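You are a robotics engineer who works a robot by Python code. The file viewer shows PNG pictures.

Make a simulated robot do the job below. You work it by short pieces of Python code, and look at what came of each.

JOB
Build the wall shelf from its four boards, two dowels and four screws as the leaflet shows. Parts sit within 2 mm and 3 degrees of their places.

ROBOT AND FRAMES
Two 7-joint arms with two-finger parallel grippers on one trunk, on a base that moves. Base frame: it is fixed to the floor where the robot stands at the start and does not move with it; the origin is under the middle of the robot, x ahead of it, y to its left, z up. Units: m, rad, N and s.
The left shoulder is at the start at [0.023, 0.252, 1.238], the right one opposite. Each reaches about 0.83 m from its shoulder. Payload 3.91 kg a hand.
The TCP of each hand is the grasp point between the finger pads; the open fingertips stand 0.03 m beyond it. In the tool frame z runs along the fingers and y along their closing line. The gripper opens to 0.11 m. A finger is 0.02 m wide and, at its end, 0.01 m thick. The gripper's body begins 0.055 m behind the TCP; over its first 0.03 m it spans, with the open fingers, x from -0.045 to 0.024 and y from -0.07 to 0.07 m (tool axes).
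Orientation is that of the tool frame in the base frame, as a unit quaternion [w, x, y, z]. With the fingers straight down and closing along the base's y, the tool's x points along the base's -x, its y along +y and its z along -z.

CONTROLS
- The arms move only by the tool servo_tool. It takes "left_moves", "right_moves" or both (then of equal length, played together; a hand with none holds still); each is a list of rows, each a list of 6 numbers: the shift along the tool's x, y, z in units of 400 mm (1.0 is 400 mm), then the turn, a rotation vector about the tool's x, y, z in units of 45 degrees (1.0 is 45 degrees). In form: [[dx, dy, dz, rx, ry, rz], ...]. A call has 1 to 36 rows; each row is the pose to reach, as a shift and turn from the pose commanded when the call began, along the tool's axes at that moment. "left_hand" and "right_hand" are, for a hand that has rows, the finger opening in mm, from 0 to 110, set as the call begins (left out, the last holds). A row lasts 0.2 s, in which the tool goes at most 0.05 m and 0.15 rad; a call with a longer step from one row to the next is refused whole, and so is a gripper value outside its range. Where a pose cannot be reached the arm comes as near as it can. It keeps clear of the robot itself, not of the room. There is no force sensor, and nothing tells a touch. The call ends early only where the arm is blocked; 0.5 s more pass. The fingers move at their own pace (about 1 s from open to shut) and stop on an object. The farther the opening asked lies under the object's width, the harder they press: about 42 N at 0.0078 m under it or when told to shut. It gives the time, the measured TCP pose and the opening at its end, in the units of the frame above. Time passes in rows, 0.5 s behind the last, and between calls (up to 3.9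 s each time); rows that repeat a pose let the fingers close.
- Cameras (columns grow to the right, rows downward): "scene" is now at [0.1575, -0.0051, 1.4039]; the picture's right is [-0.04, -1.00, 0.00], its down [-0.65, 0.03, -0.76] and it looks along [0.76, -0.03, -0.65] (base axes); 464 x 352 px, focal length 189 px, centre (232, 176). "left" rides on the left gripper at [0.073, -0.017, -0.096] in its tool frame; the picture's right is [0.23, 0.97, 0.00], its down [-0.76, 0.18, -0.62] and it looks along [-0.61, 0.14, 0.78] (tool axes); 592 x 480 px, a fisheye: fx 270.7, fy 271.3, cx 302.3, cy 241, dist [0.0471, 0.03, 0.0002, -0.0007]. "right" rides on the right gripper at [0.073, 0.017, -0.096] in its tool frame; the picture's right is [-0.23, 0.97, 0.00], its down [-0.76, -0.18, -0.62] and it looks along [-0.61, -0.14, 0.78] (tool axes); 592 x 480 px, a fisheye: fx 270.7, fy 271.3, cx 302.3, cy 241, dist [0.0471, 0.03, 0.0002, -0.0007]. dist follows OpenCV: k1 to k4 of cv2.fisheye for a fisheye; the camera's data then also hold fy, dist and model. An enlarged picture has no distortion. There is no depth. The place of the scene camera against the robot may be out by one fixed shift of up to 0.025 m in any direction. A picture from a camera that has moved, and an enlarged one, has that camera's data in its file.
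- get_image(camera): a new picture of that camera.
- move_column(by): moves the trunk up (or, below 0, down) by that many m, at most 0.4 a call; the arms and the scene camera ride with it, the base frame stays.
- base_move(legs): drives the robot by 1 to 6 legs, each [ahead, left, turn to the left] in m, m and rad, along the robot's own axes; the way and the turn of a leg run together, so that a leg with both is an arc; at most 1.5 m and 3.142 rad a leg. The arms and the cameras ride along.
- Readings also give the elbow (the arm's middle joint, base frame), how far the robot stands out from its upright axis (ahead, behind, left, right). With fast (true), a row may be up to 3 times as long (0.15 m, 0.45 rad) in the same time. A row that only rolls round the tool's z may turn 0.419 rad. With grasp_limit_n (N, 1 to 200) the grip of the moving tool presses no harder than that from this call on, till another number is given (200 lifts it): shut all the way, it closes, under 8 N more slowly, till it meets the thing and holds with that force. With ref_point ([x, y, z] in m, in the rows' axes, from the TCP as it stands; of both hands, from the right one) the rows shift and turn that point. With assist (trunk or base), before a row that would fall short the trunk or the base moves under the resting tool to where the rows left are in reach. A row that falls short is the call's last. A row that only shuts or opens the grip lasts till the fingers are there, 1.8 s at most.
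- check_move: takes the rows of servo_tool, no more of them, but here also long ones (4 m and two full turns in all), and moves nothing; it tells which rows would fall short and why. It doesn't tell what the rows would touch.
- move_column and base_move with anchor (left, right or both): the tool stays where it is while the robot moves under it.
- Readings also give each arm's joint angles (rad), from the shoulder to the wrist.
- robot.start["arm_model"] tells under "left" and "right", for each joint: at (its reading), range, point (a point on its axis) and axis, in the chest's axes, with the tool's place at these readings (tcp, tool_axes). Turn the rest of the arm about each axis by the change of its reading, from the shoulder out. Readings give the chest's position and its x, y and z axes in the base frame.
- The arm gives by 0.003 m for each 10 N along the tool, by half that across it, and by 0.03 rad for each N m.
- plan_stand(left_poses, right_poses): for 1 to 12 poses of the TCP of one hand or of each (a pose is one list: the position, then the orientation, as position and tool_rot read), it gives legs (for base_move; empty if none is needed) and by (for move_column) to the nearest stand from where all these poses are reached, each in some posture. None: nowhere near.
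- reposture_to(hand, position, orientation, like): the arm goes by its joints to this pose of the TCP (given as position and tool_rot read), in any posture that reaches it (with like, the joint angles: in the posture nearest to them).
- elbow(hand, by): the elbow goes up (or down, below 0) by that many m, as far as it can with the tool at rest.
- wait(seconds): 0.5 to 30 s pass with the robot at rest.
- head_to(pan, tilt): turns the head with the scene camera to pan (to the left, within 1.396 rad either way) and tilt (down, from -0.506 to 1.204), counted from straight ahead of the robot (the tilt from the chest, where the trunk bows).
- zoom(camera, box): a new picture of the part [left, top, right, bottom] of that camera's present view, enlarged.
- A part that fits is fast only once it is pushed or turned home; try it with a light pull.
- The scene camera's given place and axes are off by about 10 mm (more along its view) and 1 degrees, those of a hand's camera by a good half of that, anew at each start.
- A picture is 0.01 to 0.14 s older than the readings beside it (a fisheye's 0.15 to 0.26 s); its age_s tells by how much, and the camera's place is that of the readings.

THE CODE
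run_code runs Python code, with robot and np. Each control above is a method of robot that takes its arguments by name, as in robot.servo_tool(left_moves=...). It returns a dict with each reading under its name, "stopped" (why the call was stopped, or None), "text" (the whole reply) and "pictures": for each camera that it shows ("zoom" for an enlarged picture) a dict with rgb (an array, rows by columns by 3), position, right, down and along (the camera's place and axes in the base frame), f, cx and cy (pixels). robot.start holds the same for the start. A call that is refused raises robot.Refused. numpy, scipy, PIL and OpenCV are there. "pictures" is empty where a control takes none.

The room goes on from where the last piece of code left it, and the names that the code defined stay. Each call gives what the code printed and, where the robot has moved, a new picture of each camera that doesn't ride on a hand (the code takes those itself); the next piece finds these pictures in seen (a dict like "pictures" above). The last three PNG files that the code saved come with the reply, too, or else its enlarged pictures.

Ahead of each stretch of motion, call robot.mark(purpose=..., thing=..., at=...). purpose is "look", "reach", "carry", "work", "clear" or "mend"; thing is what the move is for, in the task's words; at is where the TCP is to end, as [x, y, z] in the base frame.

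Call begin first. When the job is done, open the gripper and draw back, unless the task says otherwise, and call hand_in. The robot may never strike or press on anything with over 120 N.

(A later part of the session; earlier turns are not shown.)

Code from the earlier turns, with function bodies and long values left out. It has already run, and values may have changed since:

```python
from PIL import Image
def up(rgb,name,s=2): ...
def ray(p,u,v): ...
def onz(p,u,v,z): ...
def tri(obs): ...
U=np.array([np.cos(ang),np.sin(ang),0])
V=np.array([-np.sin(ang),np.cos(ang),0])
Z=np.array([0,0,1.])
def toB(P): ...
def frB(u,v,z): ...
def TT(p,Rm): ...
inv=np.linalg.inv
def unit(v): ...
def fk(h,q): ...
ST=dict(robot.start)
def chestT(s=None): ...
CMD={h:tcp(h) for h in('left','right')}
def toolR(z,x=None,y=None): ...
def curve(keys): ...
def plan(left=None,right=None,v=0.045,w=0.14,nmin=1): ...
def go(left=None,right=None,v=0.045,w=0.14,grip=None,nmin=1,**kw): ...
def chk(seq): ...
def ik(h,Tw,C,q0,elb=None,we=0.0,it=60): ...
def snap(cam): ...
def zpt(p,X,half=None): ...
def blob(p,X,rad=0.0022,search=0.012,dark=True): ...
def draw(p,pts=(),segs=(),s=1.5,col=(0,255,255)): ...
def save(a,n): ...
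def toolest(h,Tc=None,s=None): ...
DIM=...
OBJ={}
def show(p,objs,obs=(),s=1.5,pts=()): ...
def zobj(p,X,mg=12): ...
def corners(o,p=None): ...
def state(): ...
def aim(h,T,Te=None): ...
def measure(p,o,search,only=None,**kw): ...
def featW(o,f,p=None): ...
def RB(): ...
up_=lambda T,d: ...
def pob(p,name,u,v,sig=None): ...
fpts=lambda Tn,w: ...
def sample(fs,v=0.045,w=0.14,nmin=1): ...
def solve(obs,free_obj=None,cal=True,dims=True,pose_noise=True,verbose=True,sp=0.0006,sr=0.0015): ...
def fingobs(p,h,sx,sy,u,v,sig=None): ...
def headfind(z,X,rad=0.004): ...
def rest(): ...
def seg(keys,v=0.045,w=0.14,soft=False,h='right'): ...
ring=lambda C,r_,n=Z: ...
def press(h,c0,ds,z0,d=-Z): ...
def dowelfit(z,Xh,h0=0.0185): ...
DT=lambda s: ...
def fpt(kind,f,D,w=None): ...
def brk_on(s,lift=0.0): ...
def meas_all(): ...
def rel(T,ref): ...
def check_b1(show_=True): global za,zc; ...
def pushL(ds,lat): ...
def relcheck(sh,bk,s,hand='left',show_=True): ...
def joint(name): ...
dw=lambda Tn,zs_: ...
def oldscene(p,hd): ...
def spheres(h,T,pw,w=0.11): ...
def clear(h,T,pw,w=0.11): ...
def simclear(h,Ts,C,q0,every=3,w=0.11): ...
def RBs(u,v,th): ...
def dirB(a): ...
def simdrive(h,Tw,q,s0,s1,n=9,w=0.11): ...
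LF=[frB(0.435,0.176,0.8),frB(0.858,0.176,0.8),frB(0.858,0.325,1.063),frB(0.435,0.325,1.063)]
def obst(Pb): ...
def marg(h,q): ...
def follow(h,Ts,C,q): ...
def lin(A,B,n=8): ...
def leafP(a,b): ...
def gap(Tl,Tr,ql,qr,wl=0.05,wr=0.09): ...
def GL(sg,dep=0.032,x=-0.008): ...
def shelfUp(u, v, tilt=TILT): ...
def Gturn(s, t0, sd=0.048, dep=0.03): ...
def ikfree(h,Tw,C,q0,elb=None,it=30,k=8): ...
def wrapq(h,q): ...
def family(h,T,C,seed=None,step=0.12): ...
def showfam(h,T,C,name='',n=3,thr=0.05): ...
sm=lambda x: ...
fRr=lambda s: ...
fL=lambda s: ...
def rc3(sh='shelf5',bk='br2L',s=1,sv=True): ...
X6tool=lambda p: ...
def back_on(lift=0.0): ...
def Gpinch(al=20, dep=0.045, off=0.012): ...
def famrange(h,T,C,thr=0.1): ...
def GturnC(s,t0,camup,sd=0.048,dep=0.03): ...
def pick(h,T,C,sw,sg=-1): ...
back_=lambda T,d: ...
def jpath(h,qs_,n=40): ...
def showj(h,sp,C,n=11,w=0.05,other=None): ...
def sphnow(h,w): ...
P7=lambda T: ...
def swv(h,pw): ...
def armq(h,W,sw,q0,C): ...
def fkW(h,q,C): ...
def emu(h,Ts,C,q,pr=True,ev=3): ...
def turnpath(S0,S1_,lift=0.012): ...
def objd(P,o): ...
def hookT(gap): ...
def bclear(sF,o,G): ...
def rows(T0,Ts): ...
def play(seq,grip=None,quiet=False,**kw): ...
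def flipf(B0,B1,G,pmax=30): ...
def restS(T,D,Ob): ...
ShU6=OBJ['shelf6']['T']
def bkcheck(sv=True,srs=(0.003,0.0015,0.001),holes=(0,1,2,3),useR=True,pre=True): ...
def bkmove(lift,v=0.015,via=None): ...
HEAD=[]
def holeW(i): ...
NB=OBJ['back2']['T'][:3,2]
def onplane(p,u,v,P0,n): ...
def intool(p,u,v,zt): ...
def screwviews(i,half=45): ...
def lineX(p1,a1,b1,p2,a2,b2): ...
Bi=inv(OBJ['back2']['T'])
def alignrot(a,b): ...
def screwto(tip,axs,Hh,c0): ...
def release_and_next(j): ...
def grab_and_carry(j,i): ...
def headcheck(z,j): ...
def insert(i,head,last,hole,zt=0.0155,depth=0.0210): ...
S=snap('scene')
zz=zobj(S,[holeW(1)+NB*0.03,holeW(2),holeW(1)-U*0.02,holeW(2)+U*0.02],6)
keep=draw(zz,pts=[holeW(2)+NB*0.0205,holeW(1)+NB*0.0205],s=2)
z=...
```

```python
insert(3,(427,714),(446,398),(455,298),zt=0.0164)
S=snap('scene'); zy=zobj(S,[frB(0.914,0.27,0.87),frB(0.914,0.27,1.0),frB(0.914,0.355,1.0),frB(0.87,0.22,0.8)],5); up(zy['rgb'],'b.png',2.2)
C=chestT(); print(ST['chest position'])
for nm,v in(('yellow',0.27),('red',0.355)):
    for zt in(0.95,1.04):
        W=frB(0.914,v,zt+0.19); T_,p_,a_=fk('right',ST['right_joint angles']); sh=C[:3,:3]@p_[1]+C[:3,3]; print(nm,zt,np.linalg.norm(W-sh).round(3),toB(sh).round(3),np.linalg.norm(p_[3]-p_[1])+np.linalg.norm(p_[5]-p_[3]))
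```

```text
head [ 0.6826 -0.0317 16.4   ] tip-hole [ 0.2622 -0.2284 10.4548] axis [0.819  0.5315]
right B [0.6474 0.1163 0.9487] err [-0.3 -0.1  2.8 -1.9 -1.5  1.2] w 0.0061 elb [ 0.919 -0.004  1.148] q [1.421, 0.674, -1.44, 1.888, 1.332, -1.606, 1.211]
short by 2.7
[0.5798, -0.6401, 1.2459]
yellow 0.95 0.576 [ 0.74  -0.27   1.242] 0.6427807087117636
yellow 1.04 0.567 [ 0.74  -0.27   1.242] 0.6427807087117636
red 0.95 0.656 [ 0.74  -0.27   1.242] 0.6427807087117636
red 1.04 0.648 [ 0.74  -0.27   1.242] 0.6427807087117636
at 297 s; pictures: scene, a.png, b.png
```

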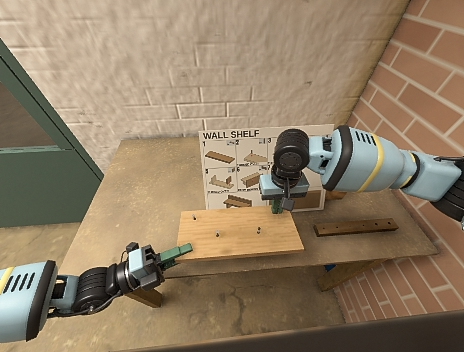

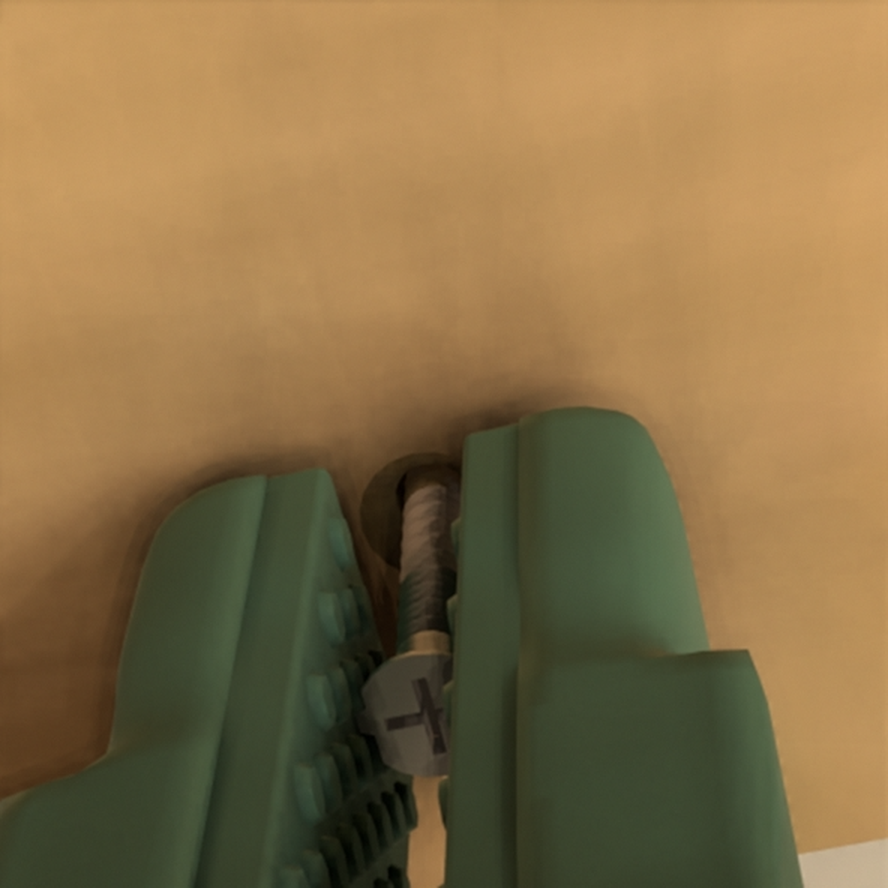

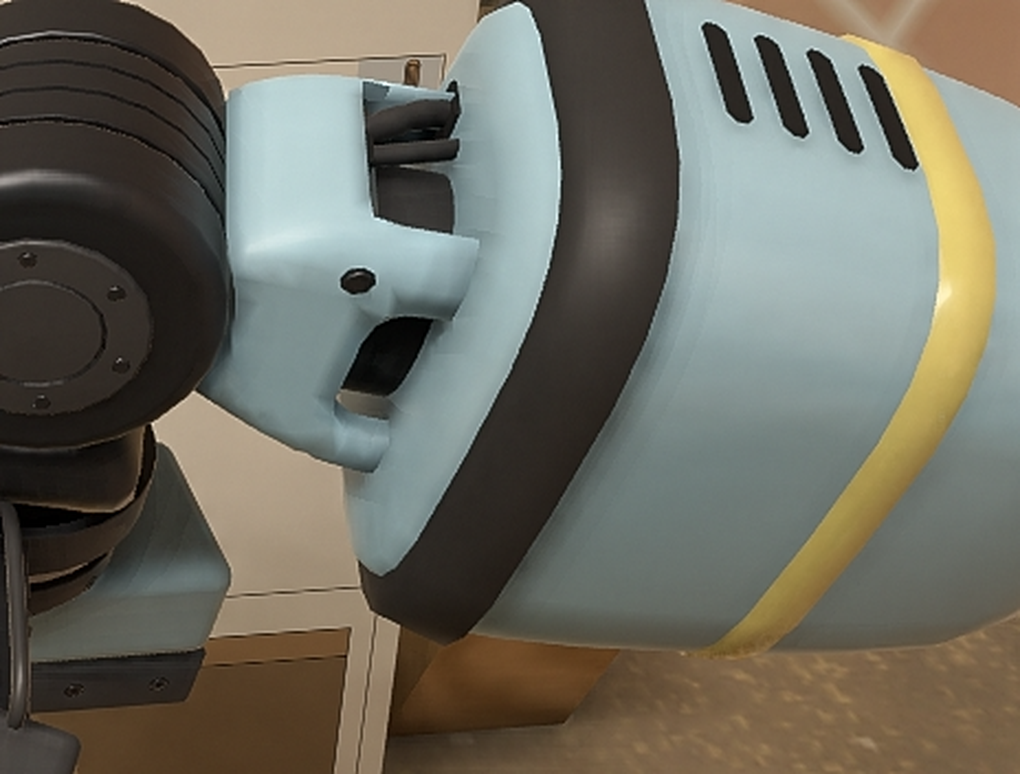

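```python
RY=toolR(-Z,x=dirB(-15)); HY=TT(frB(0.915,0.268,1.045),RY); c0=CMD['right']
kk=[up_(c0,NB*0.04),TT(frB(0.72,0.13,1.03),curve([c0,HY])(0.2)[:3,:3]),TT(frB(0.86,0.20,1.06),curve([c0,HY])(0.8)[:3,:3]),HY]
sq=plan(right=kk); o=emu('right',sq['right'],C,ST['right_joint angles'],ev=2); chk(sq)
for a in(0,-30,30,-60):
    T_=TT(frB(0.915,0.27,0.958),toolR(-Z,x=dirB(a))); q,e,pw=ik('right',T_,C,o[-1][0]); P,R_=spheres('right',T_,pw,0.045); d=obst(toB(P))[:,0]-R_
    body=np.array([[x,y,z_] for x in(-0.045,0.024) for y in np.linspace(-0.07,0.07,15) for z_ in(-0.055,-0.085,-0.11)]); print(a,q.round(2),d.min().round(3),d.argmin(),obst(toB(body@T_[:3,:3].T+T_[:3,3]))[:,0].min().round(3))
```

```text
0 e0.0000 [ 1.44  0.68 -1.43  1.9   1.36 -1.63  1.21] sw 81 elb [ 0.92 -0.    1.15] [0.103 0.219 0.19 ]
2 e0.0000 [ 1.53  0.78 -1.37  1.94  1.46 -1.7   1.  ] sw 81 elb [ 0.95 -0.01  1.18] [0.119 0.205 0.164]
4 e0.0000 [ 1.57  0.93 -1.33  1.93  1.51 -1.72  0.6 ] sw 82 elb [ 0.99 -0.05  1.2 ] [0.119 0.157 0.125]
6 e0.0000 [ 1.6   1.01 -1.31  1.88  1.52 -1.73  0.21] sw 82 elb [ 1.   -0.07  1.21] [0.109 0.121 0.108]
8 e0.0000 [ 1.61  1.04 -1.31  1.75  1.51 -1.72 -0.2 ] sw 82 elb [ 1.01 -0.07  1.22] [0.081 0.08  0.103]
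10 e0.0000 [ 1.62  0.97 -1.33  1.45  1.47 -1.68 -0.69] sw 82 elb [ 1.   -0.06  1.22] [0.041 0.026 0.116]
12 e0.0000 [ 1.63  0.9  -1.34  1.22  1.44 -1.65 -0.97] sw 81 elb [ 0.98 -0.04  1.22] [0.045 0.021 0.133]
14 e0.0000 [ 1.64  0.89 -1.34  1.18  1.44 -1.65 -1.01] sw 81 elb [ 0.98 -0.03  1.22] [0.047 0.023 0.136]
every row is in reach
0 [ 1.5   0.85 -1.38  1.11  1.42 -1.48 -1.3 ] 0.014 15 0.008
-30 [ 1.49  0.85 -1.36  1.11  1.41 -1.48 -0.78] 0.009 15 0.013
30 [ 1.51  0.85 -1.39  1.12  1.42 -1.47 -1.82] -0.003 17 -0.002
-60 [ 1.48  0.85 -1.35  1.11  1.4  -1.49 -0.26] 0.013 28 0.003
at 297 s; pictures: scene
```

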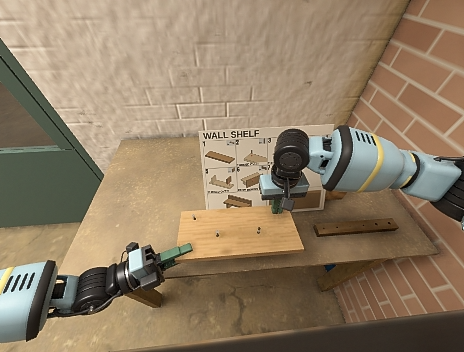

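```python
robot.mark(purpose='clear',thing='screw',at=[float(x) for x in c0[:3,3]+NB*0.04])
r=play({'right':[up_(c0,NB*0.002)]},grip={'right':24},quiet=True)
robot.mark(purpose='reach',thing='screwdriver',at=[float(x) for x in frB(0.915,0.27,0.958)])
r=play(plan(right=kk),grip={'right':50},grasp_limit_n=200); rest()
Rp=snap('right'); S=snap('scene'); Lp=snap('left')
zy=zobj(Rp,[frB(0.914+a,0.27+b,c) for a in(-.02,.02) for b in(-.02,.02) for c in(0.88,0.995)],4); up(zy['rgb'],'a.png',1.7); save(draw(Rp,segs=[(LF[1],LF[2]),(LF[2],LF[3])],s=1.6),'b.png')
zz=zobj(S,[holeW(i)+NB*h for i in range(4) for h in(0,0.025)],6); save(draw(zz,pts=[holeW(i)+NB*0.0205 for i in range(4)],s=2.2),'c.png')
```

```text
right B [0.9133 0.2679 1.0447] err [-1.6  0.6 -0.3 -1.7  7.  -2.3] w 0.0503 elb [ 0.976 -0.033  1.212] q [1.627, 0.881, -1.323, 1.178, 1.436, -1.655, -1.012]
at 301 s; pictures: scene, a.png, b.png, c.png
```

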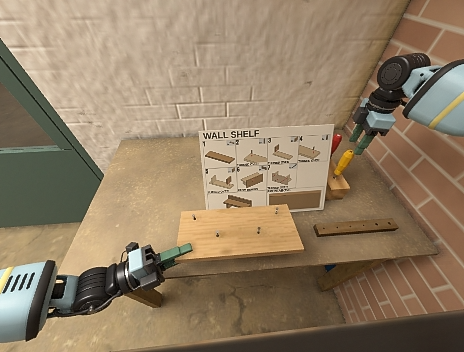

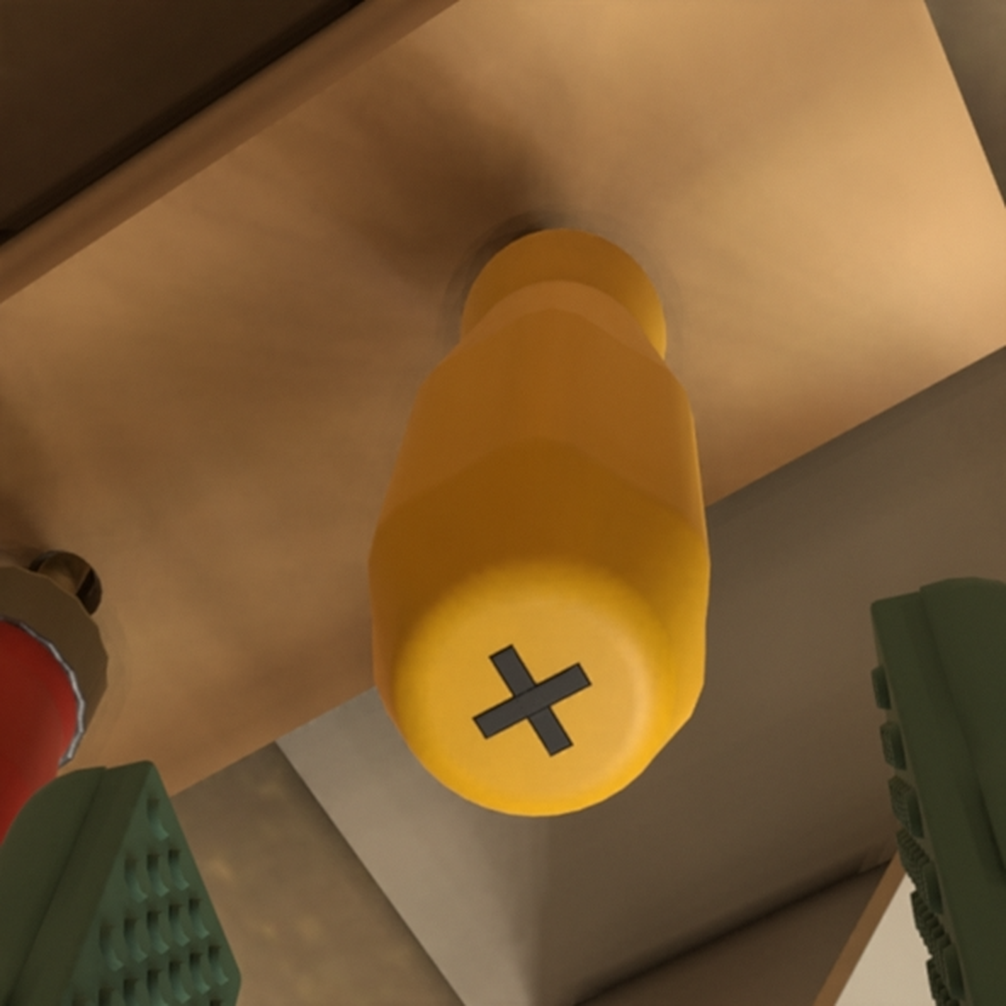

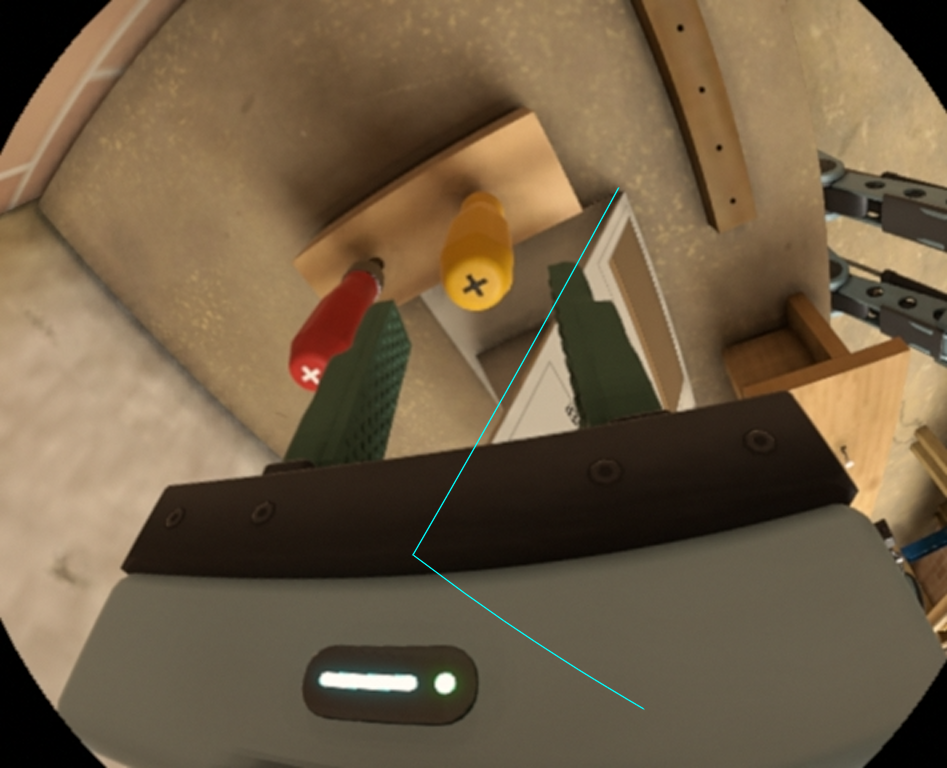

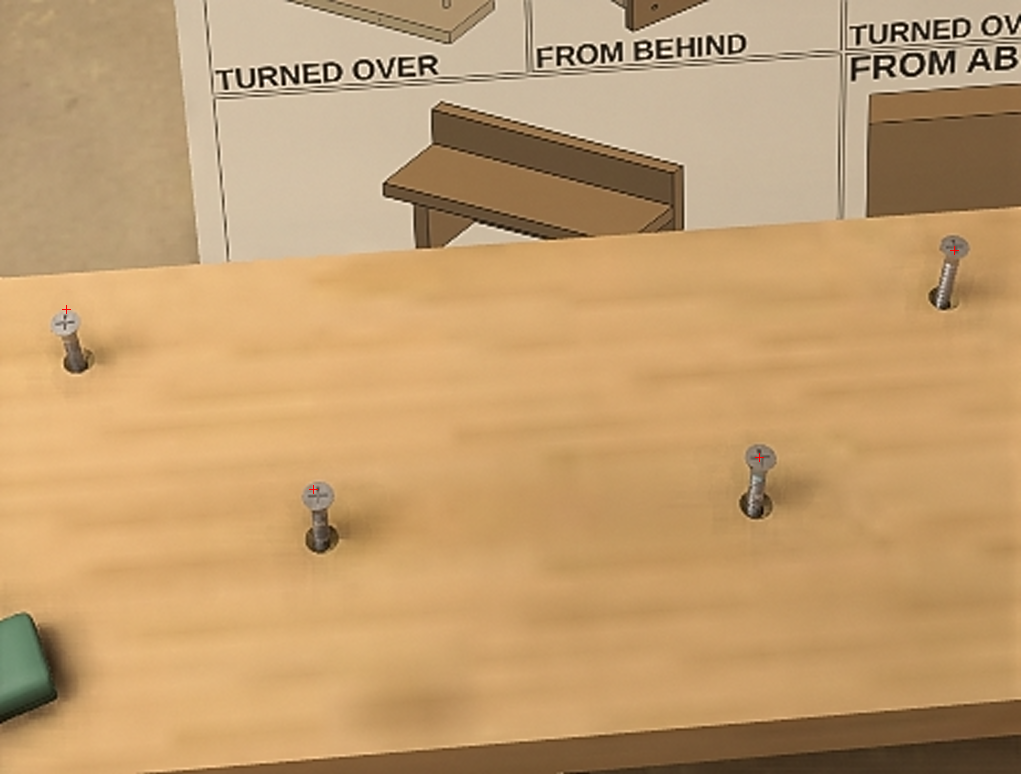

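```python
Bk2_0=OBJ['back2']['T'].copy(); st_=state()
def fitall(useR=True,sv=True):
    Lp=snap('left'); S=snap('scene'); Rp=snap('right'); sh='shelf6'; bk='back2'; Ts=OBJ[sh]['T']
    zS=zobj(S,np.vstack([corners(sh),corners(bk)]),6); zL=zobj(Lp,[Ts[:3,:3]@np.array(x)+Ts[:3,3] for x in([-.16,-0.0,0.012],[-.16,0.10,0.06],[-.16,0.0,-0.05],[-.16,0.10,-0.05])],5)
    zR=zobj(Rp,np.vstack([corners(sh)[4:],corners(bk)[4:]]),6) if useR else None
    for sr_ in(0.004,0.002,0.001):
        mS=measure(zS,bk,sr_); mL=measure(zL,bk,sr_,only=lambda f:f[0][1]==-1 and f[1][1]==-1)+measure(zL,sh,sr_,only=lambda f:f[0][1]==-1 and f[1][1]==-1)
        mR=(measure(zR,bk,sr_,only=lambda f:f[0][1]==1 or f[1][1]==1)+measure(zR,sh,sr_,only=lambda f:f[0][1]==1 and f[1][1]==1 and not(f[0][2]==1 and f[1][2]==1))) if useR else []
        solve(mS+mL+mR,cal=False,dims=False,verbose=False)
    ref=OBJ[sh]['T']@back_on(); print('back vs seat',rel(OBJ[bk]['T'],ref),'shelf moved',rel(OBJ[sh]['T'],ShU6),'back moved',rel(OBJ[bk]['T'],Bk2_0))
    print('holes',[((inv(ref)@np.r_[featW(bk,('h',i,-1)),1])[:3]*1000-fpt('back',('h',i,-1),DIM)*1000).round(1) for i in range(4)]); print([round(b['res'],1) for b in mS],[round(b['res'],1) for b in mL],[round(b['res'],1) for b in mR])
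    if sv:
        save(show(zL,[bk,sh],mL,s=1.5),'a.png'); save(show(zS,[bk,sh],mS,s=2.2,pts=[holeW(i) for i in range(4)]),'b.png')
        if useR: save(show(zR,[bk,sh],mR,s=1.5),'c.png')
fitall(); print(rel(toolest('left'),CMD['left']))
```

```text
back vs seat [0.53 0.53 0.15 0.03 0.18 0.36] shelf moved [-0.24  0.17  0.07 -0.03  0.11  0.05] back moved [ 0.2   0.08  0.03 -0.21  0.18  0.37]
holes [array([ 0.2, -0.2,  0.5]), array([0.6, 0.2, 0.3]), array([ 0.6,  0.9, -0. ]), array([ 0.2,  1.3, -0.2])]
[0.2, 0.2, 0.2, 0.2, 0.1] [0.5, 0.4, 0.0, 0.6, 0.5, 0.1] [0.8, 0.1, 0.4, 0.3, 0.1, 1.4]
[-0.22  1.65  0.72 -0.27  0.14 -0.03]
at 301 s; pictures: a.png, b.png, c.png
```

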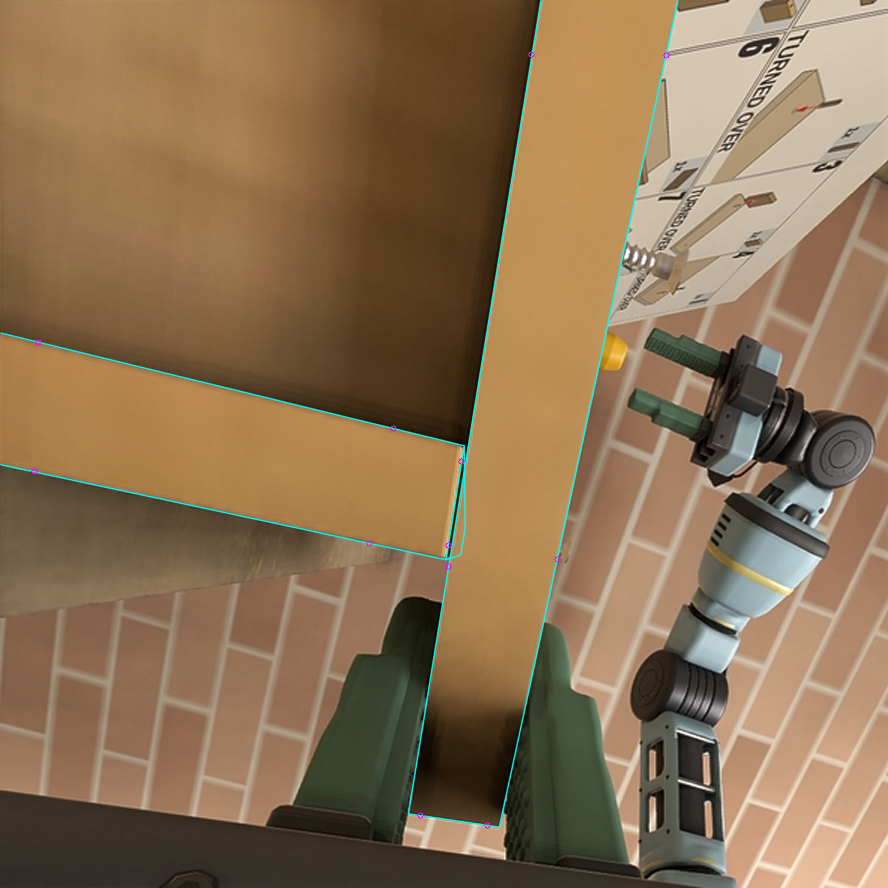

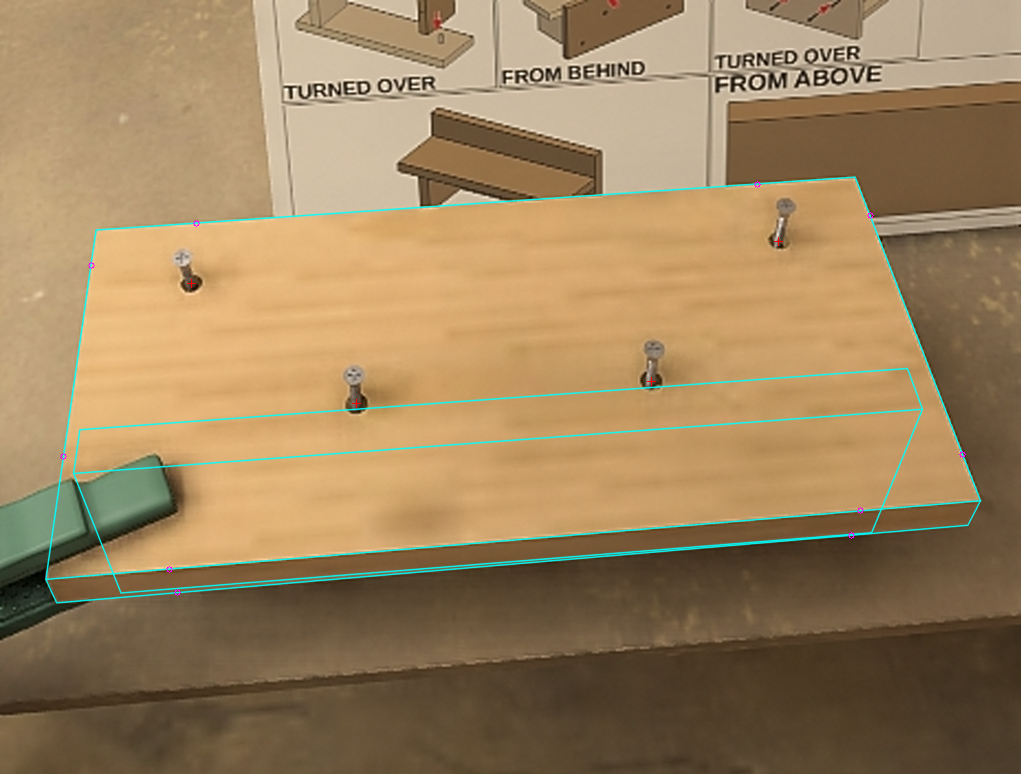

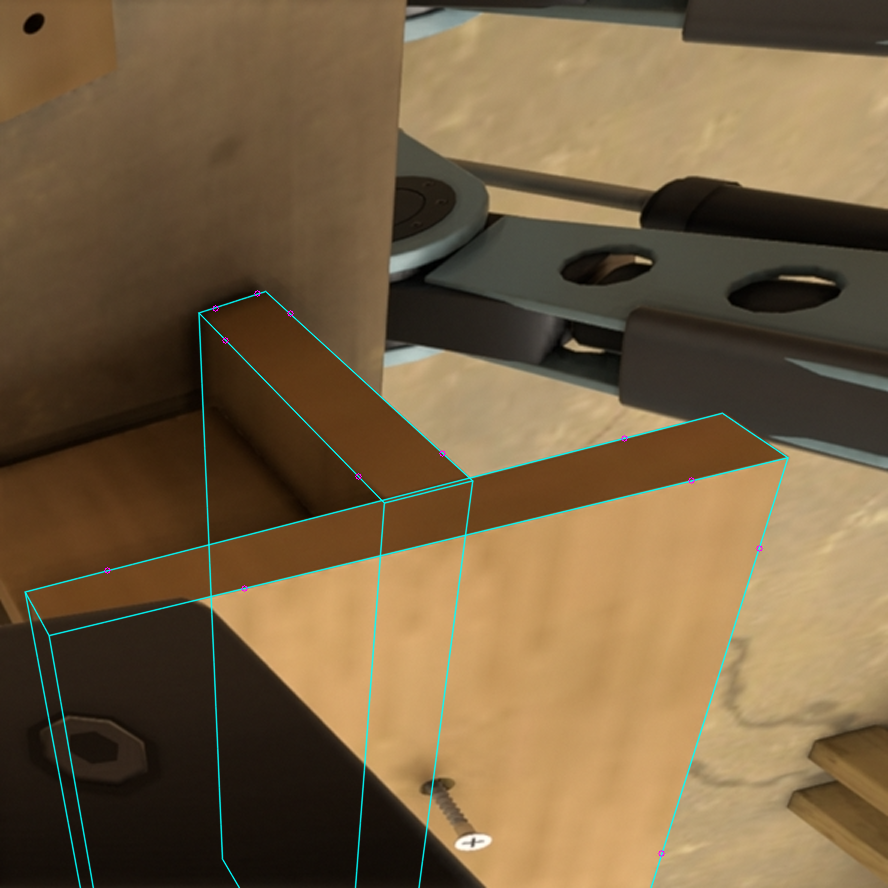

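```python
NB=OBJ['back2']['T'][:3,2]; Bi=inv(OBJ['back2']['T'])
Lp=snap('left'); S=snap('scene'); Rp=snap('right')
a=[draw(zpt(Lp,holeW(i)+NB*0.014,30),segs=[(holeW(i),holeW(i)+NB*0.02)],s=0.75) for i in(0,1)]+[draw(zpt(Rp,holeW(3)+NB*0.01,15),segs=[(holeW(3),holeW(3)+NB*0.02)],s=0.75)]; save(np.hstack(a),'a.png')
ZZ=[zpt(S,holeW(i)+NB*0.01,10) for i in range(4)]; b=[draw(z_,segs=[(holeW(i),holeW(i)+NB*0.02)],s=1.1) for i,z_ in enumerate(ZZ)]; save(np.vstack([np.hstack(b[:2]),np.hstack(b[2:])]),'b.png')
```

```text
at 301 s; pictures: a.png, b.png
```

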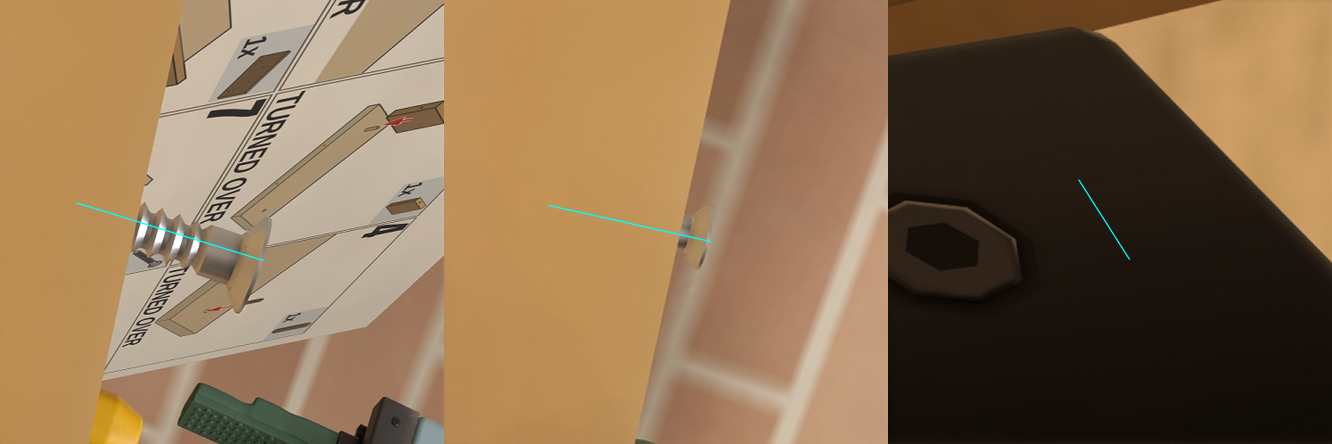

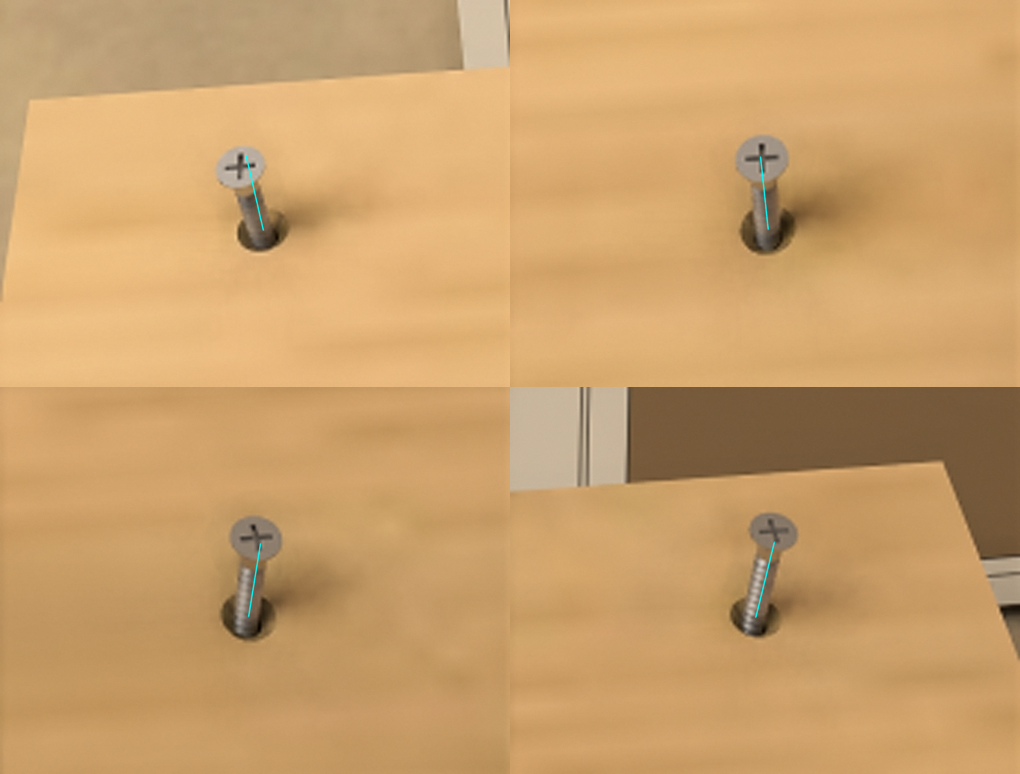

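```python
zs=zobj(S,[frB(0.914+a,0.27+b,c) for a in(-.02,.02) for b in(-.02,.02) for c in(0.87,0.995)],2); up(zs['rgb'],'a.png',2.3)
zl=zpt(Lp,frB(0.914,0.27,0.985),14); up(zl['rgb'],'b.png',1.2)
k=1/1.7
for zt in(0.992,0.994,0.996): print(zt,toB(onz(zy,532*k,700*k,zt)).round(4))
ends=[(502,651),(561,750),(480,728),(586,674)]; E=[toB(onz(zy,u*k,v*k,0.994)) for u,v in ends]; print(np.degrees(np.arctan2(*(E[0]-E[1])[1::-1])),np.degrees(np.arctan2(*(E[2]-E[3])[1::-1])),np.linalg.norm(E[0]-E[1]))
for nm,(u,v) in dict(c1=(543,437),c2=(415,497),c3=(371,556),c4=(671,497),c5=(710,560),c6=(700,700)).items():
    P_=toB(onz(zy,u*k,v*k,0.979)); print(nm,P_.round(4))
```

```text
0.992 [0.912  0.2697 0.992 ]
0.994 [0.9128 0.2692 0.994 ]
0.996 [0.9137 0.2686 0.996 ]
-0.23614877402037443 90.29298005713687 0.009967364320160793
c1 [0.9268 0.2607 0.979 ]
c2 [0.9276 0.2727 0.979 ]
c3 [0.925  0.2787 0.979 ]
c4 [0.9173 0.2537 0.979 ]
c5 [0.9108 0.2532 0.979 ]
c6 [0.8995 0.2597 0.979 ]
at 301 s; pictures: a.png, b.png
```

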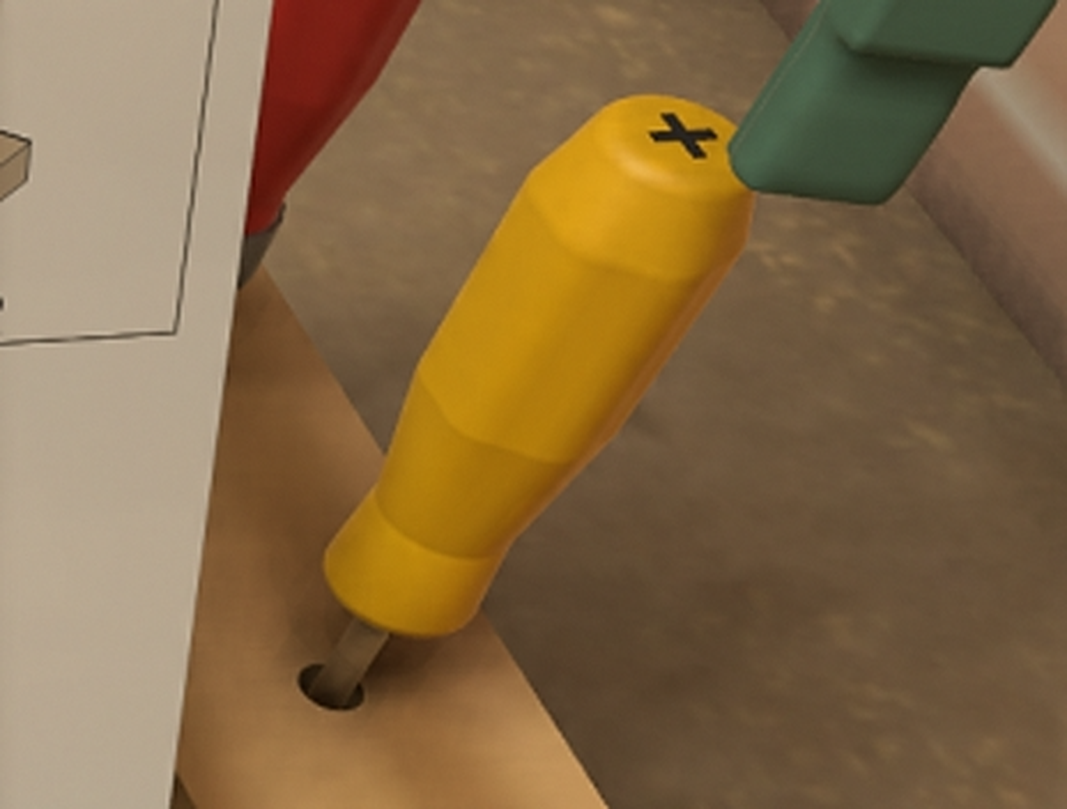

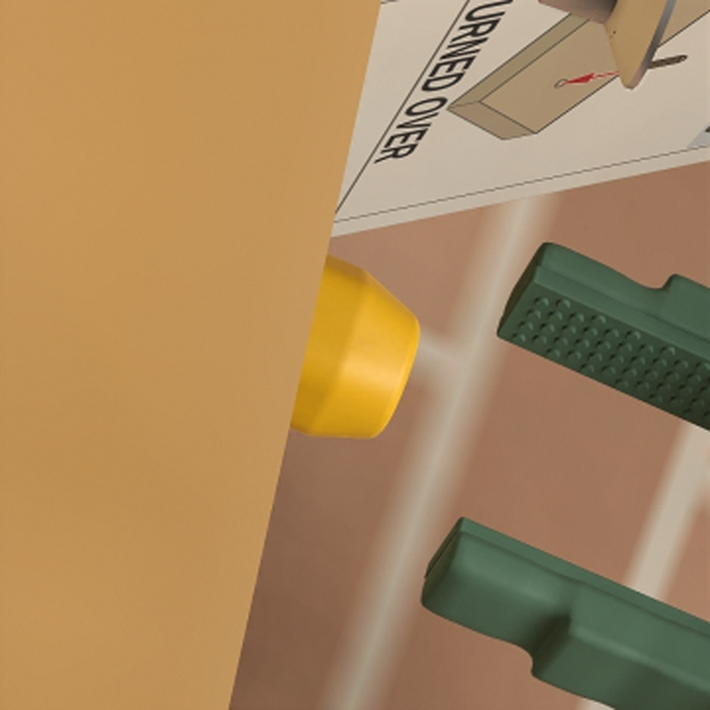

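```python
k=1/1.7; ks=1/2.3
top,e_=tri([(zy,532*k,700*k),(zs,683*ks,135*ks)]); print(toB(top),e_)
A,B_=lineX(zs,(683*ks,135*ks),(336*ks,688*ks),zy,(532*k,700*k),(564*k,328*k)); axD=unit(A-B_); print(toB(A),toB(B_),np.degrees([axD@U,axD@V]))
fl_,e_=tri([(zy,564*k,328*k),(zs,405*ks,575*ks)]); print(toB(fl_),e_,np.degrees([unit(top-fl_)@U,unit(top-fl_)@V]))
topR=onz(zy,532*k,700*k,top[2])
def circ(C_,r_,n=axD): return list(ring(C_,r_,n)) if False else [C_+r_*(np.cos(t)*unit(np.cross(n,V))+np.sin(t)*np.cross(n,unit(np.cross(n,V)))) for t in np.linspace(0,2*np.pi,13)[:-1]]
pts=[topR]+circ(topR-axD*0.015,0.016)+circ(topR-axD*0.058,0.016)+circ(topR-axD*0.097,0.0135)
save(draw(zy,pts=pts,segs=[(topR,topR-axD*0.115)],s=1.5),'a.png'); save(draw(zs,pts=pts,segs=[(topR,topR-axD*0.115)],s=2),'b.png')
TgD=TT(topR-axD*0.036,toolR(-axD,x=dirB(-30))); q,e,pw=ik('right',TgD,chestT(),ST['right_joint angles']); P,R_=spheres('right',TgD,pw,0.045); d=obst(toB(P))[:,0]-R_; print(q.round(2),d.min().round(3),d.argmin(),obst(toB(body@TgD[:3,:3].T+TgD[:3,3]))[:,0].min().round(3))
print(toB(onz(Rp,618/1.6,192/1.6,0.802)),toB(onplane(Rp,496/1.6,440/1.6,LF[0],unit(np.cross(U,LF[3]-LF[0])))))
```

```text
[0.9133 0.269  0.9954] [0.0002, 0.0002]
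[0.913  0.2691 0.9956] [0.912  0.2677 0.8689] [0.4517 0.6088]
[0.9129 0.2679 0.897 ] [0.0008, 0.0008] [0.208  0.6247]
[ 1.49  0.85 -1.35  1.12  1.41 -1.5  -0.78] 0.009 15 0.013
[0.8554 0.1777 0.802 ] [0.8484 0.294  1.0082]
at 301 s; pictures: a.png, b.png
```

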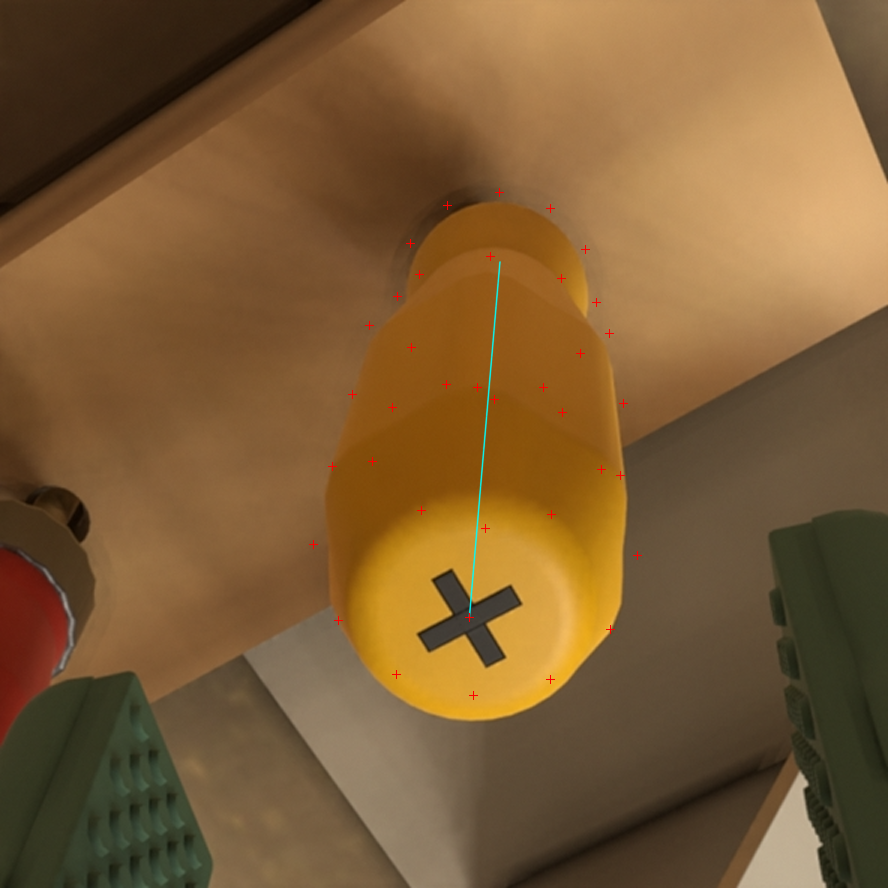

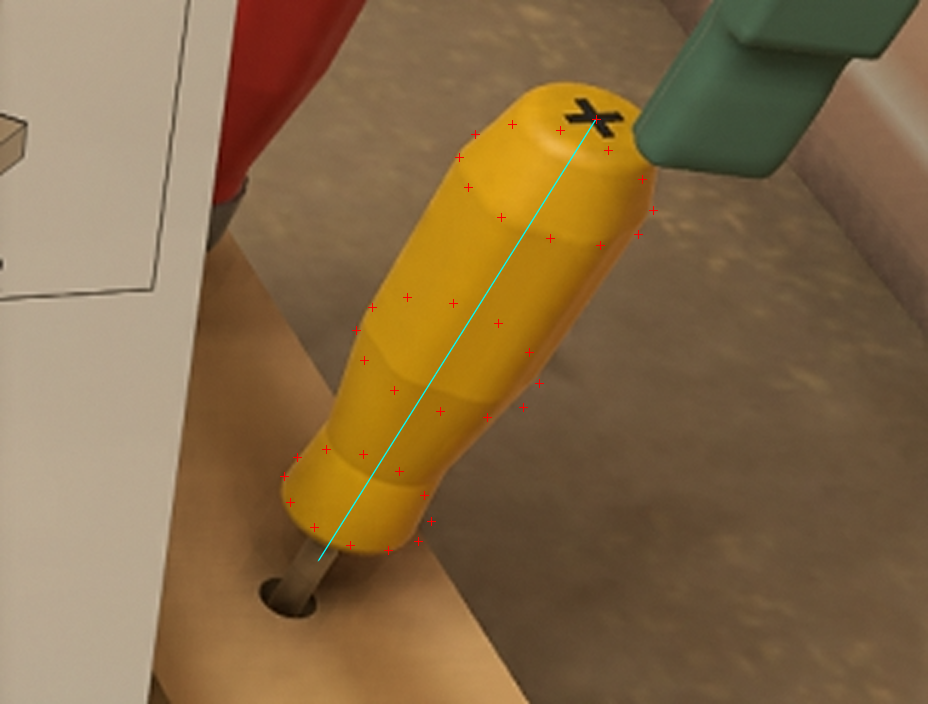

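```python
Tc=aim('right',TgD,X6tool(zy))
r=go(right=[up_(Tc,axD*0.055),Tc],v=0.03); rest()
Rp=snap('right'); Tn=X6tool(Rp); print(rel(Tn,TgD))
pts=[topR]+circ(topR-axD*0.015,0.015)+circ(topR-axD*0.053,0.015)+circ(topR-axD*0.097,0.0125)
z=zobj(Rp,pts,12); save(draw(z,pts=pts,s=1.5),'a.png'); S=snap('scene'); zs=zobj(S,pts+[topR+Z*0.08,LF[2]],6); up(zs['rgb'],'b.png',2)
```

```text
right B [0.9148 0.2684 0.9596] err [ 0.1 -0.7 -0.1  3.7 -1.   0.5] w 0.0503 elb [ 0.968 -0.032  1.178] q [1.492, 0.852, -1.36, 1.122, 1.41, -1.491, -0.78]
[ 1.3  -1.02 -0.16  0.34  0.01 -0.2 ]
at 304 s; pictures: scene, a.png, b.png
```

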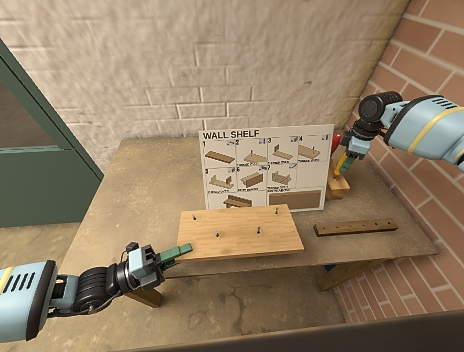

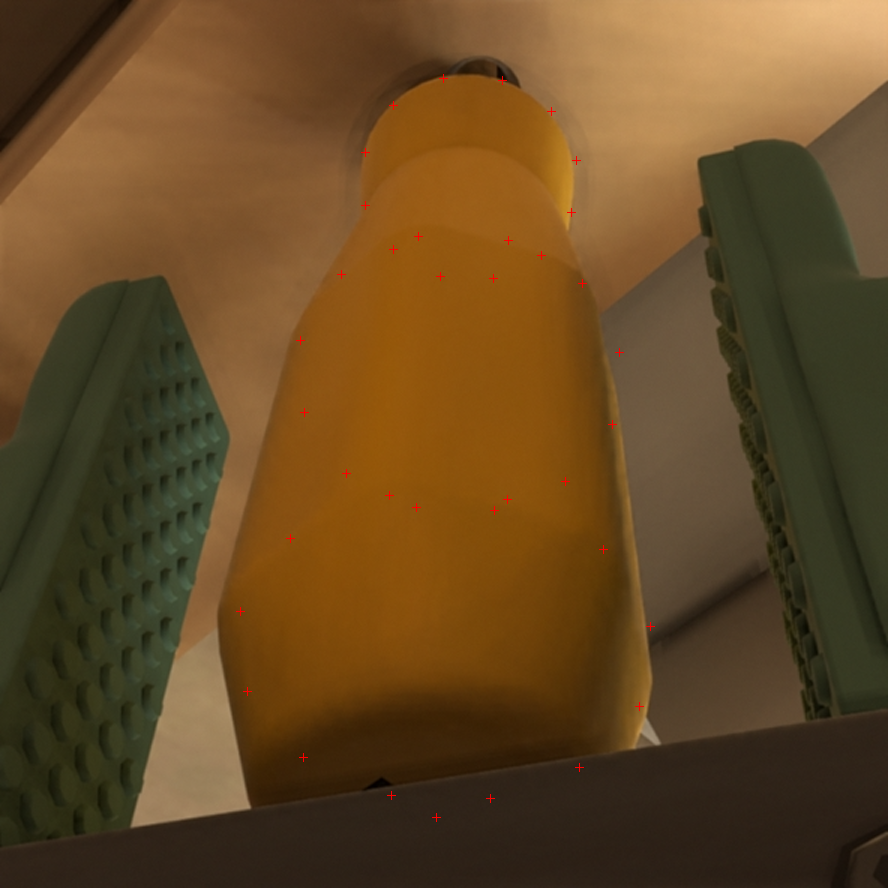

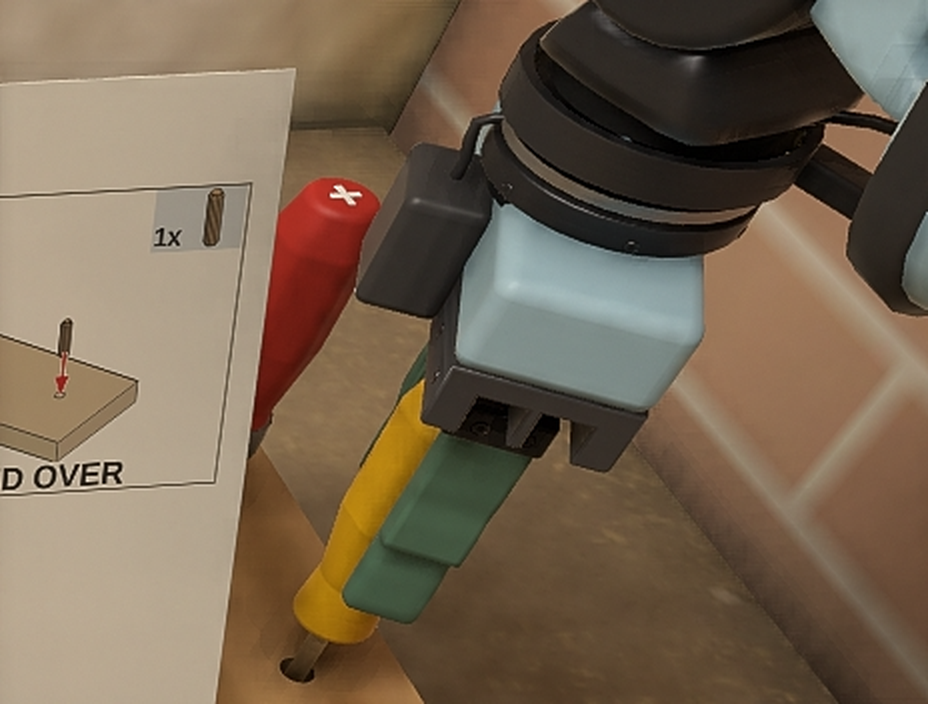

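```python
Rp=snap('right'); Lp=snap('left'); S=snap('scene')
up(Rp['rgb'],'a.png',1.6); up(Lp['rgb'],'b.png',1.6); up(S['rgb'],'c.png',2)
print(ST['right_width'],ST['left_width'])
```

```text
0.0503 0.0179
at 304 s; pictures: a.png, b.png, c.png
```

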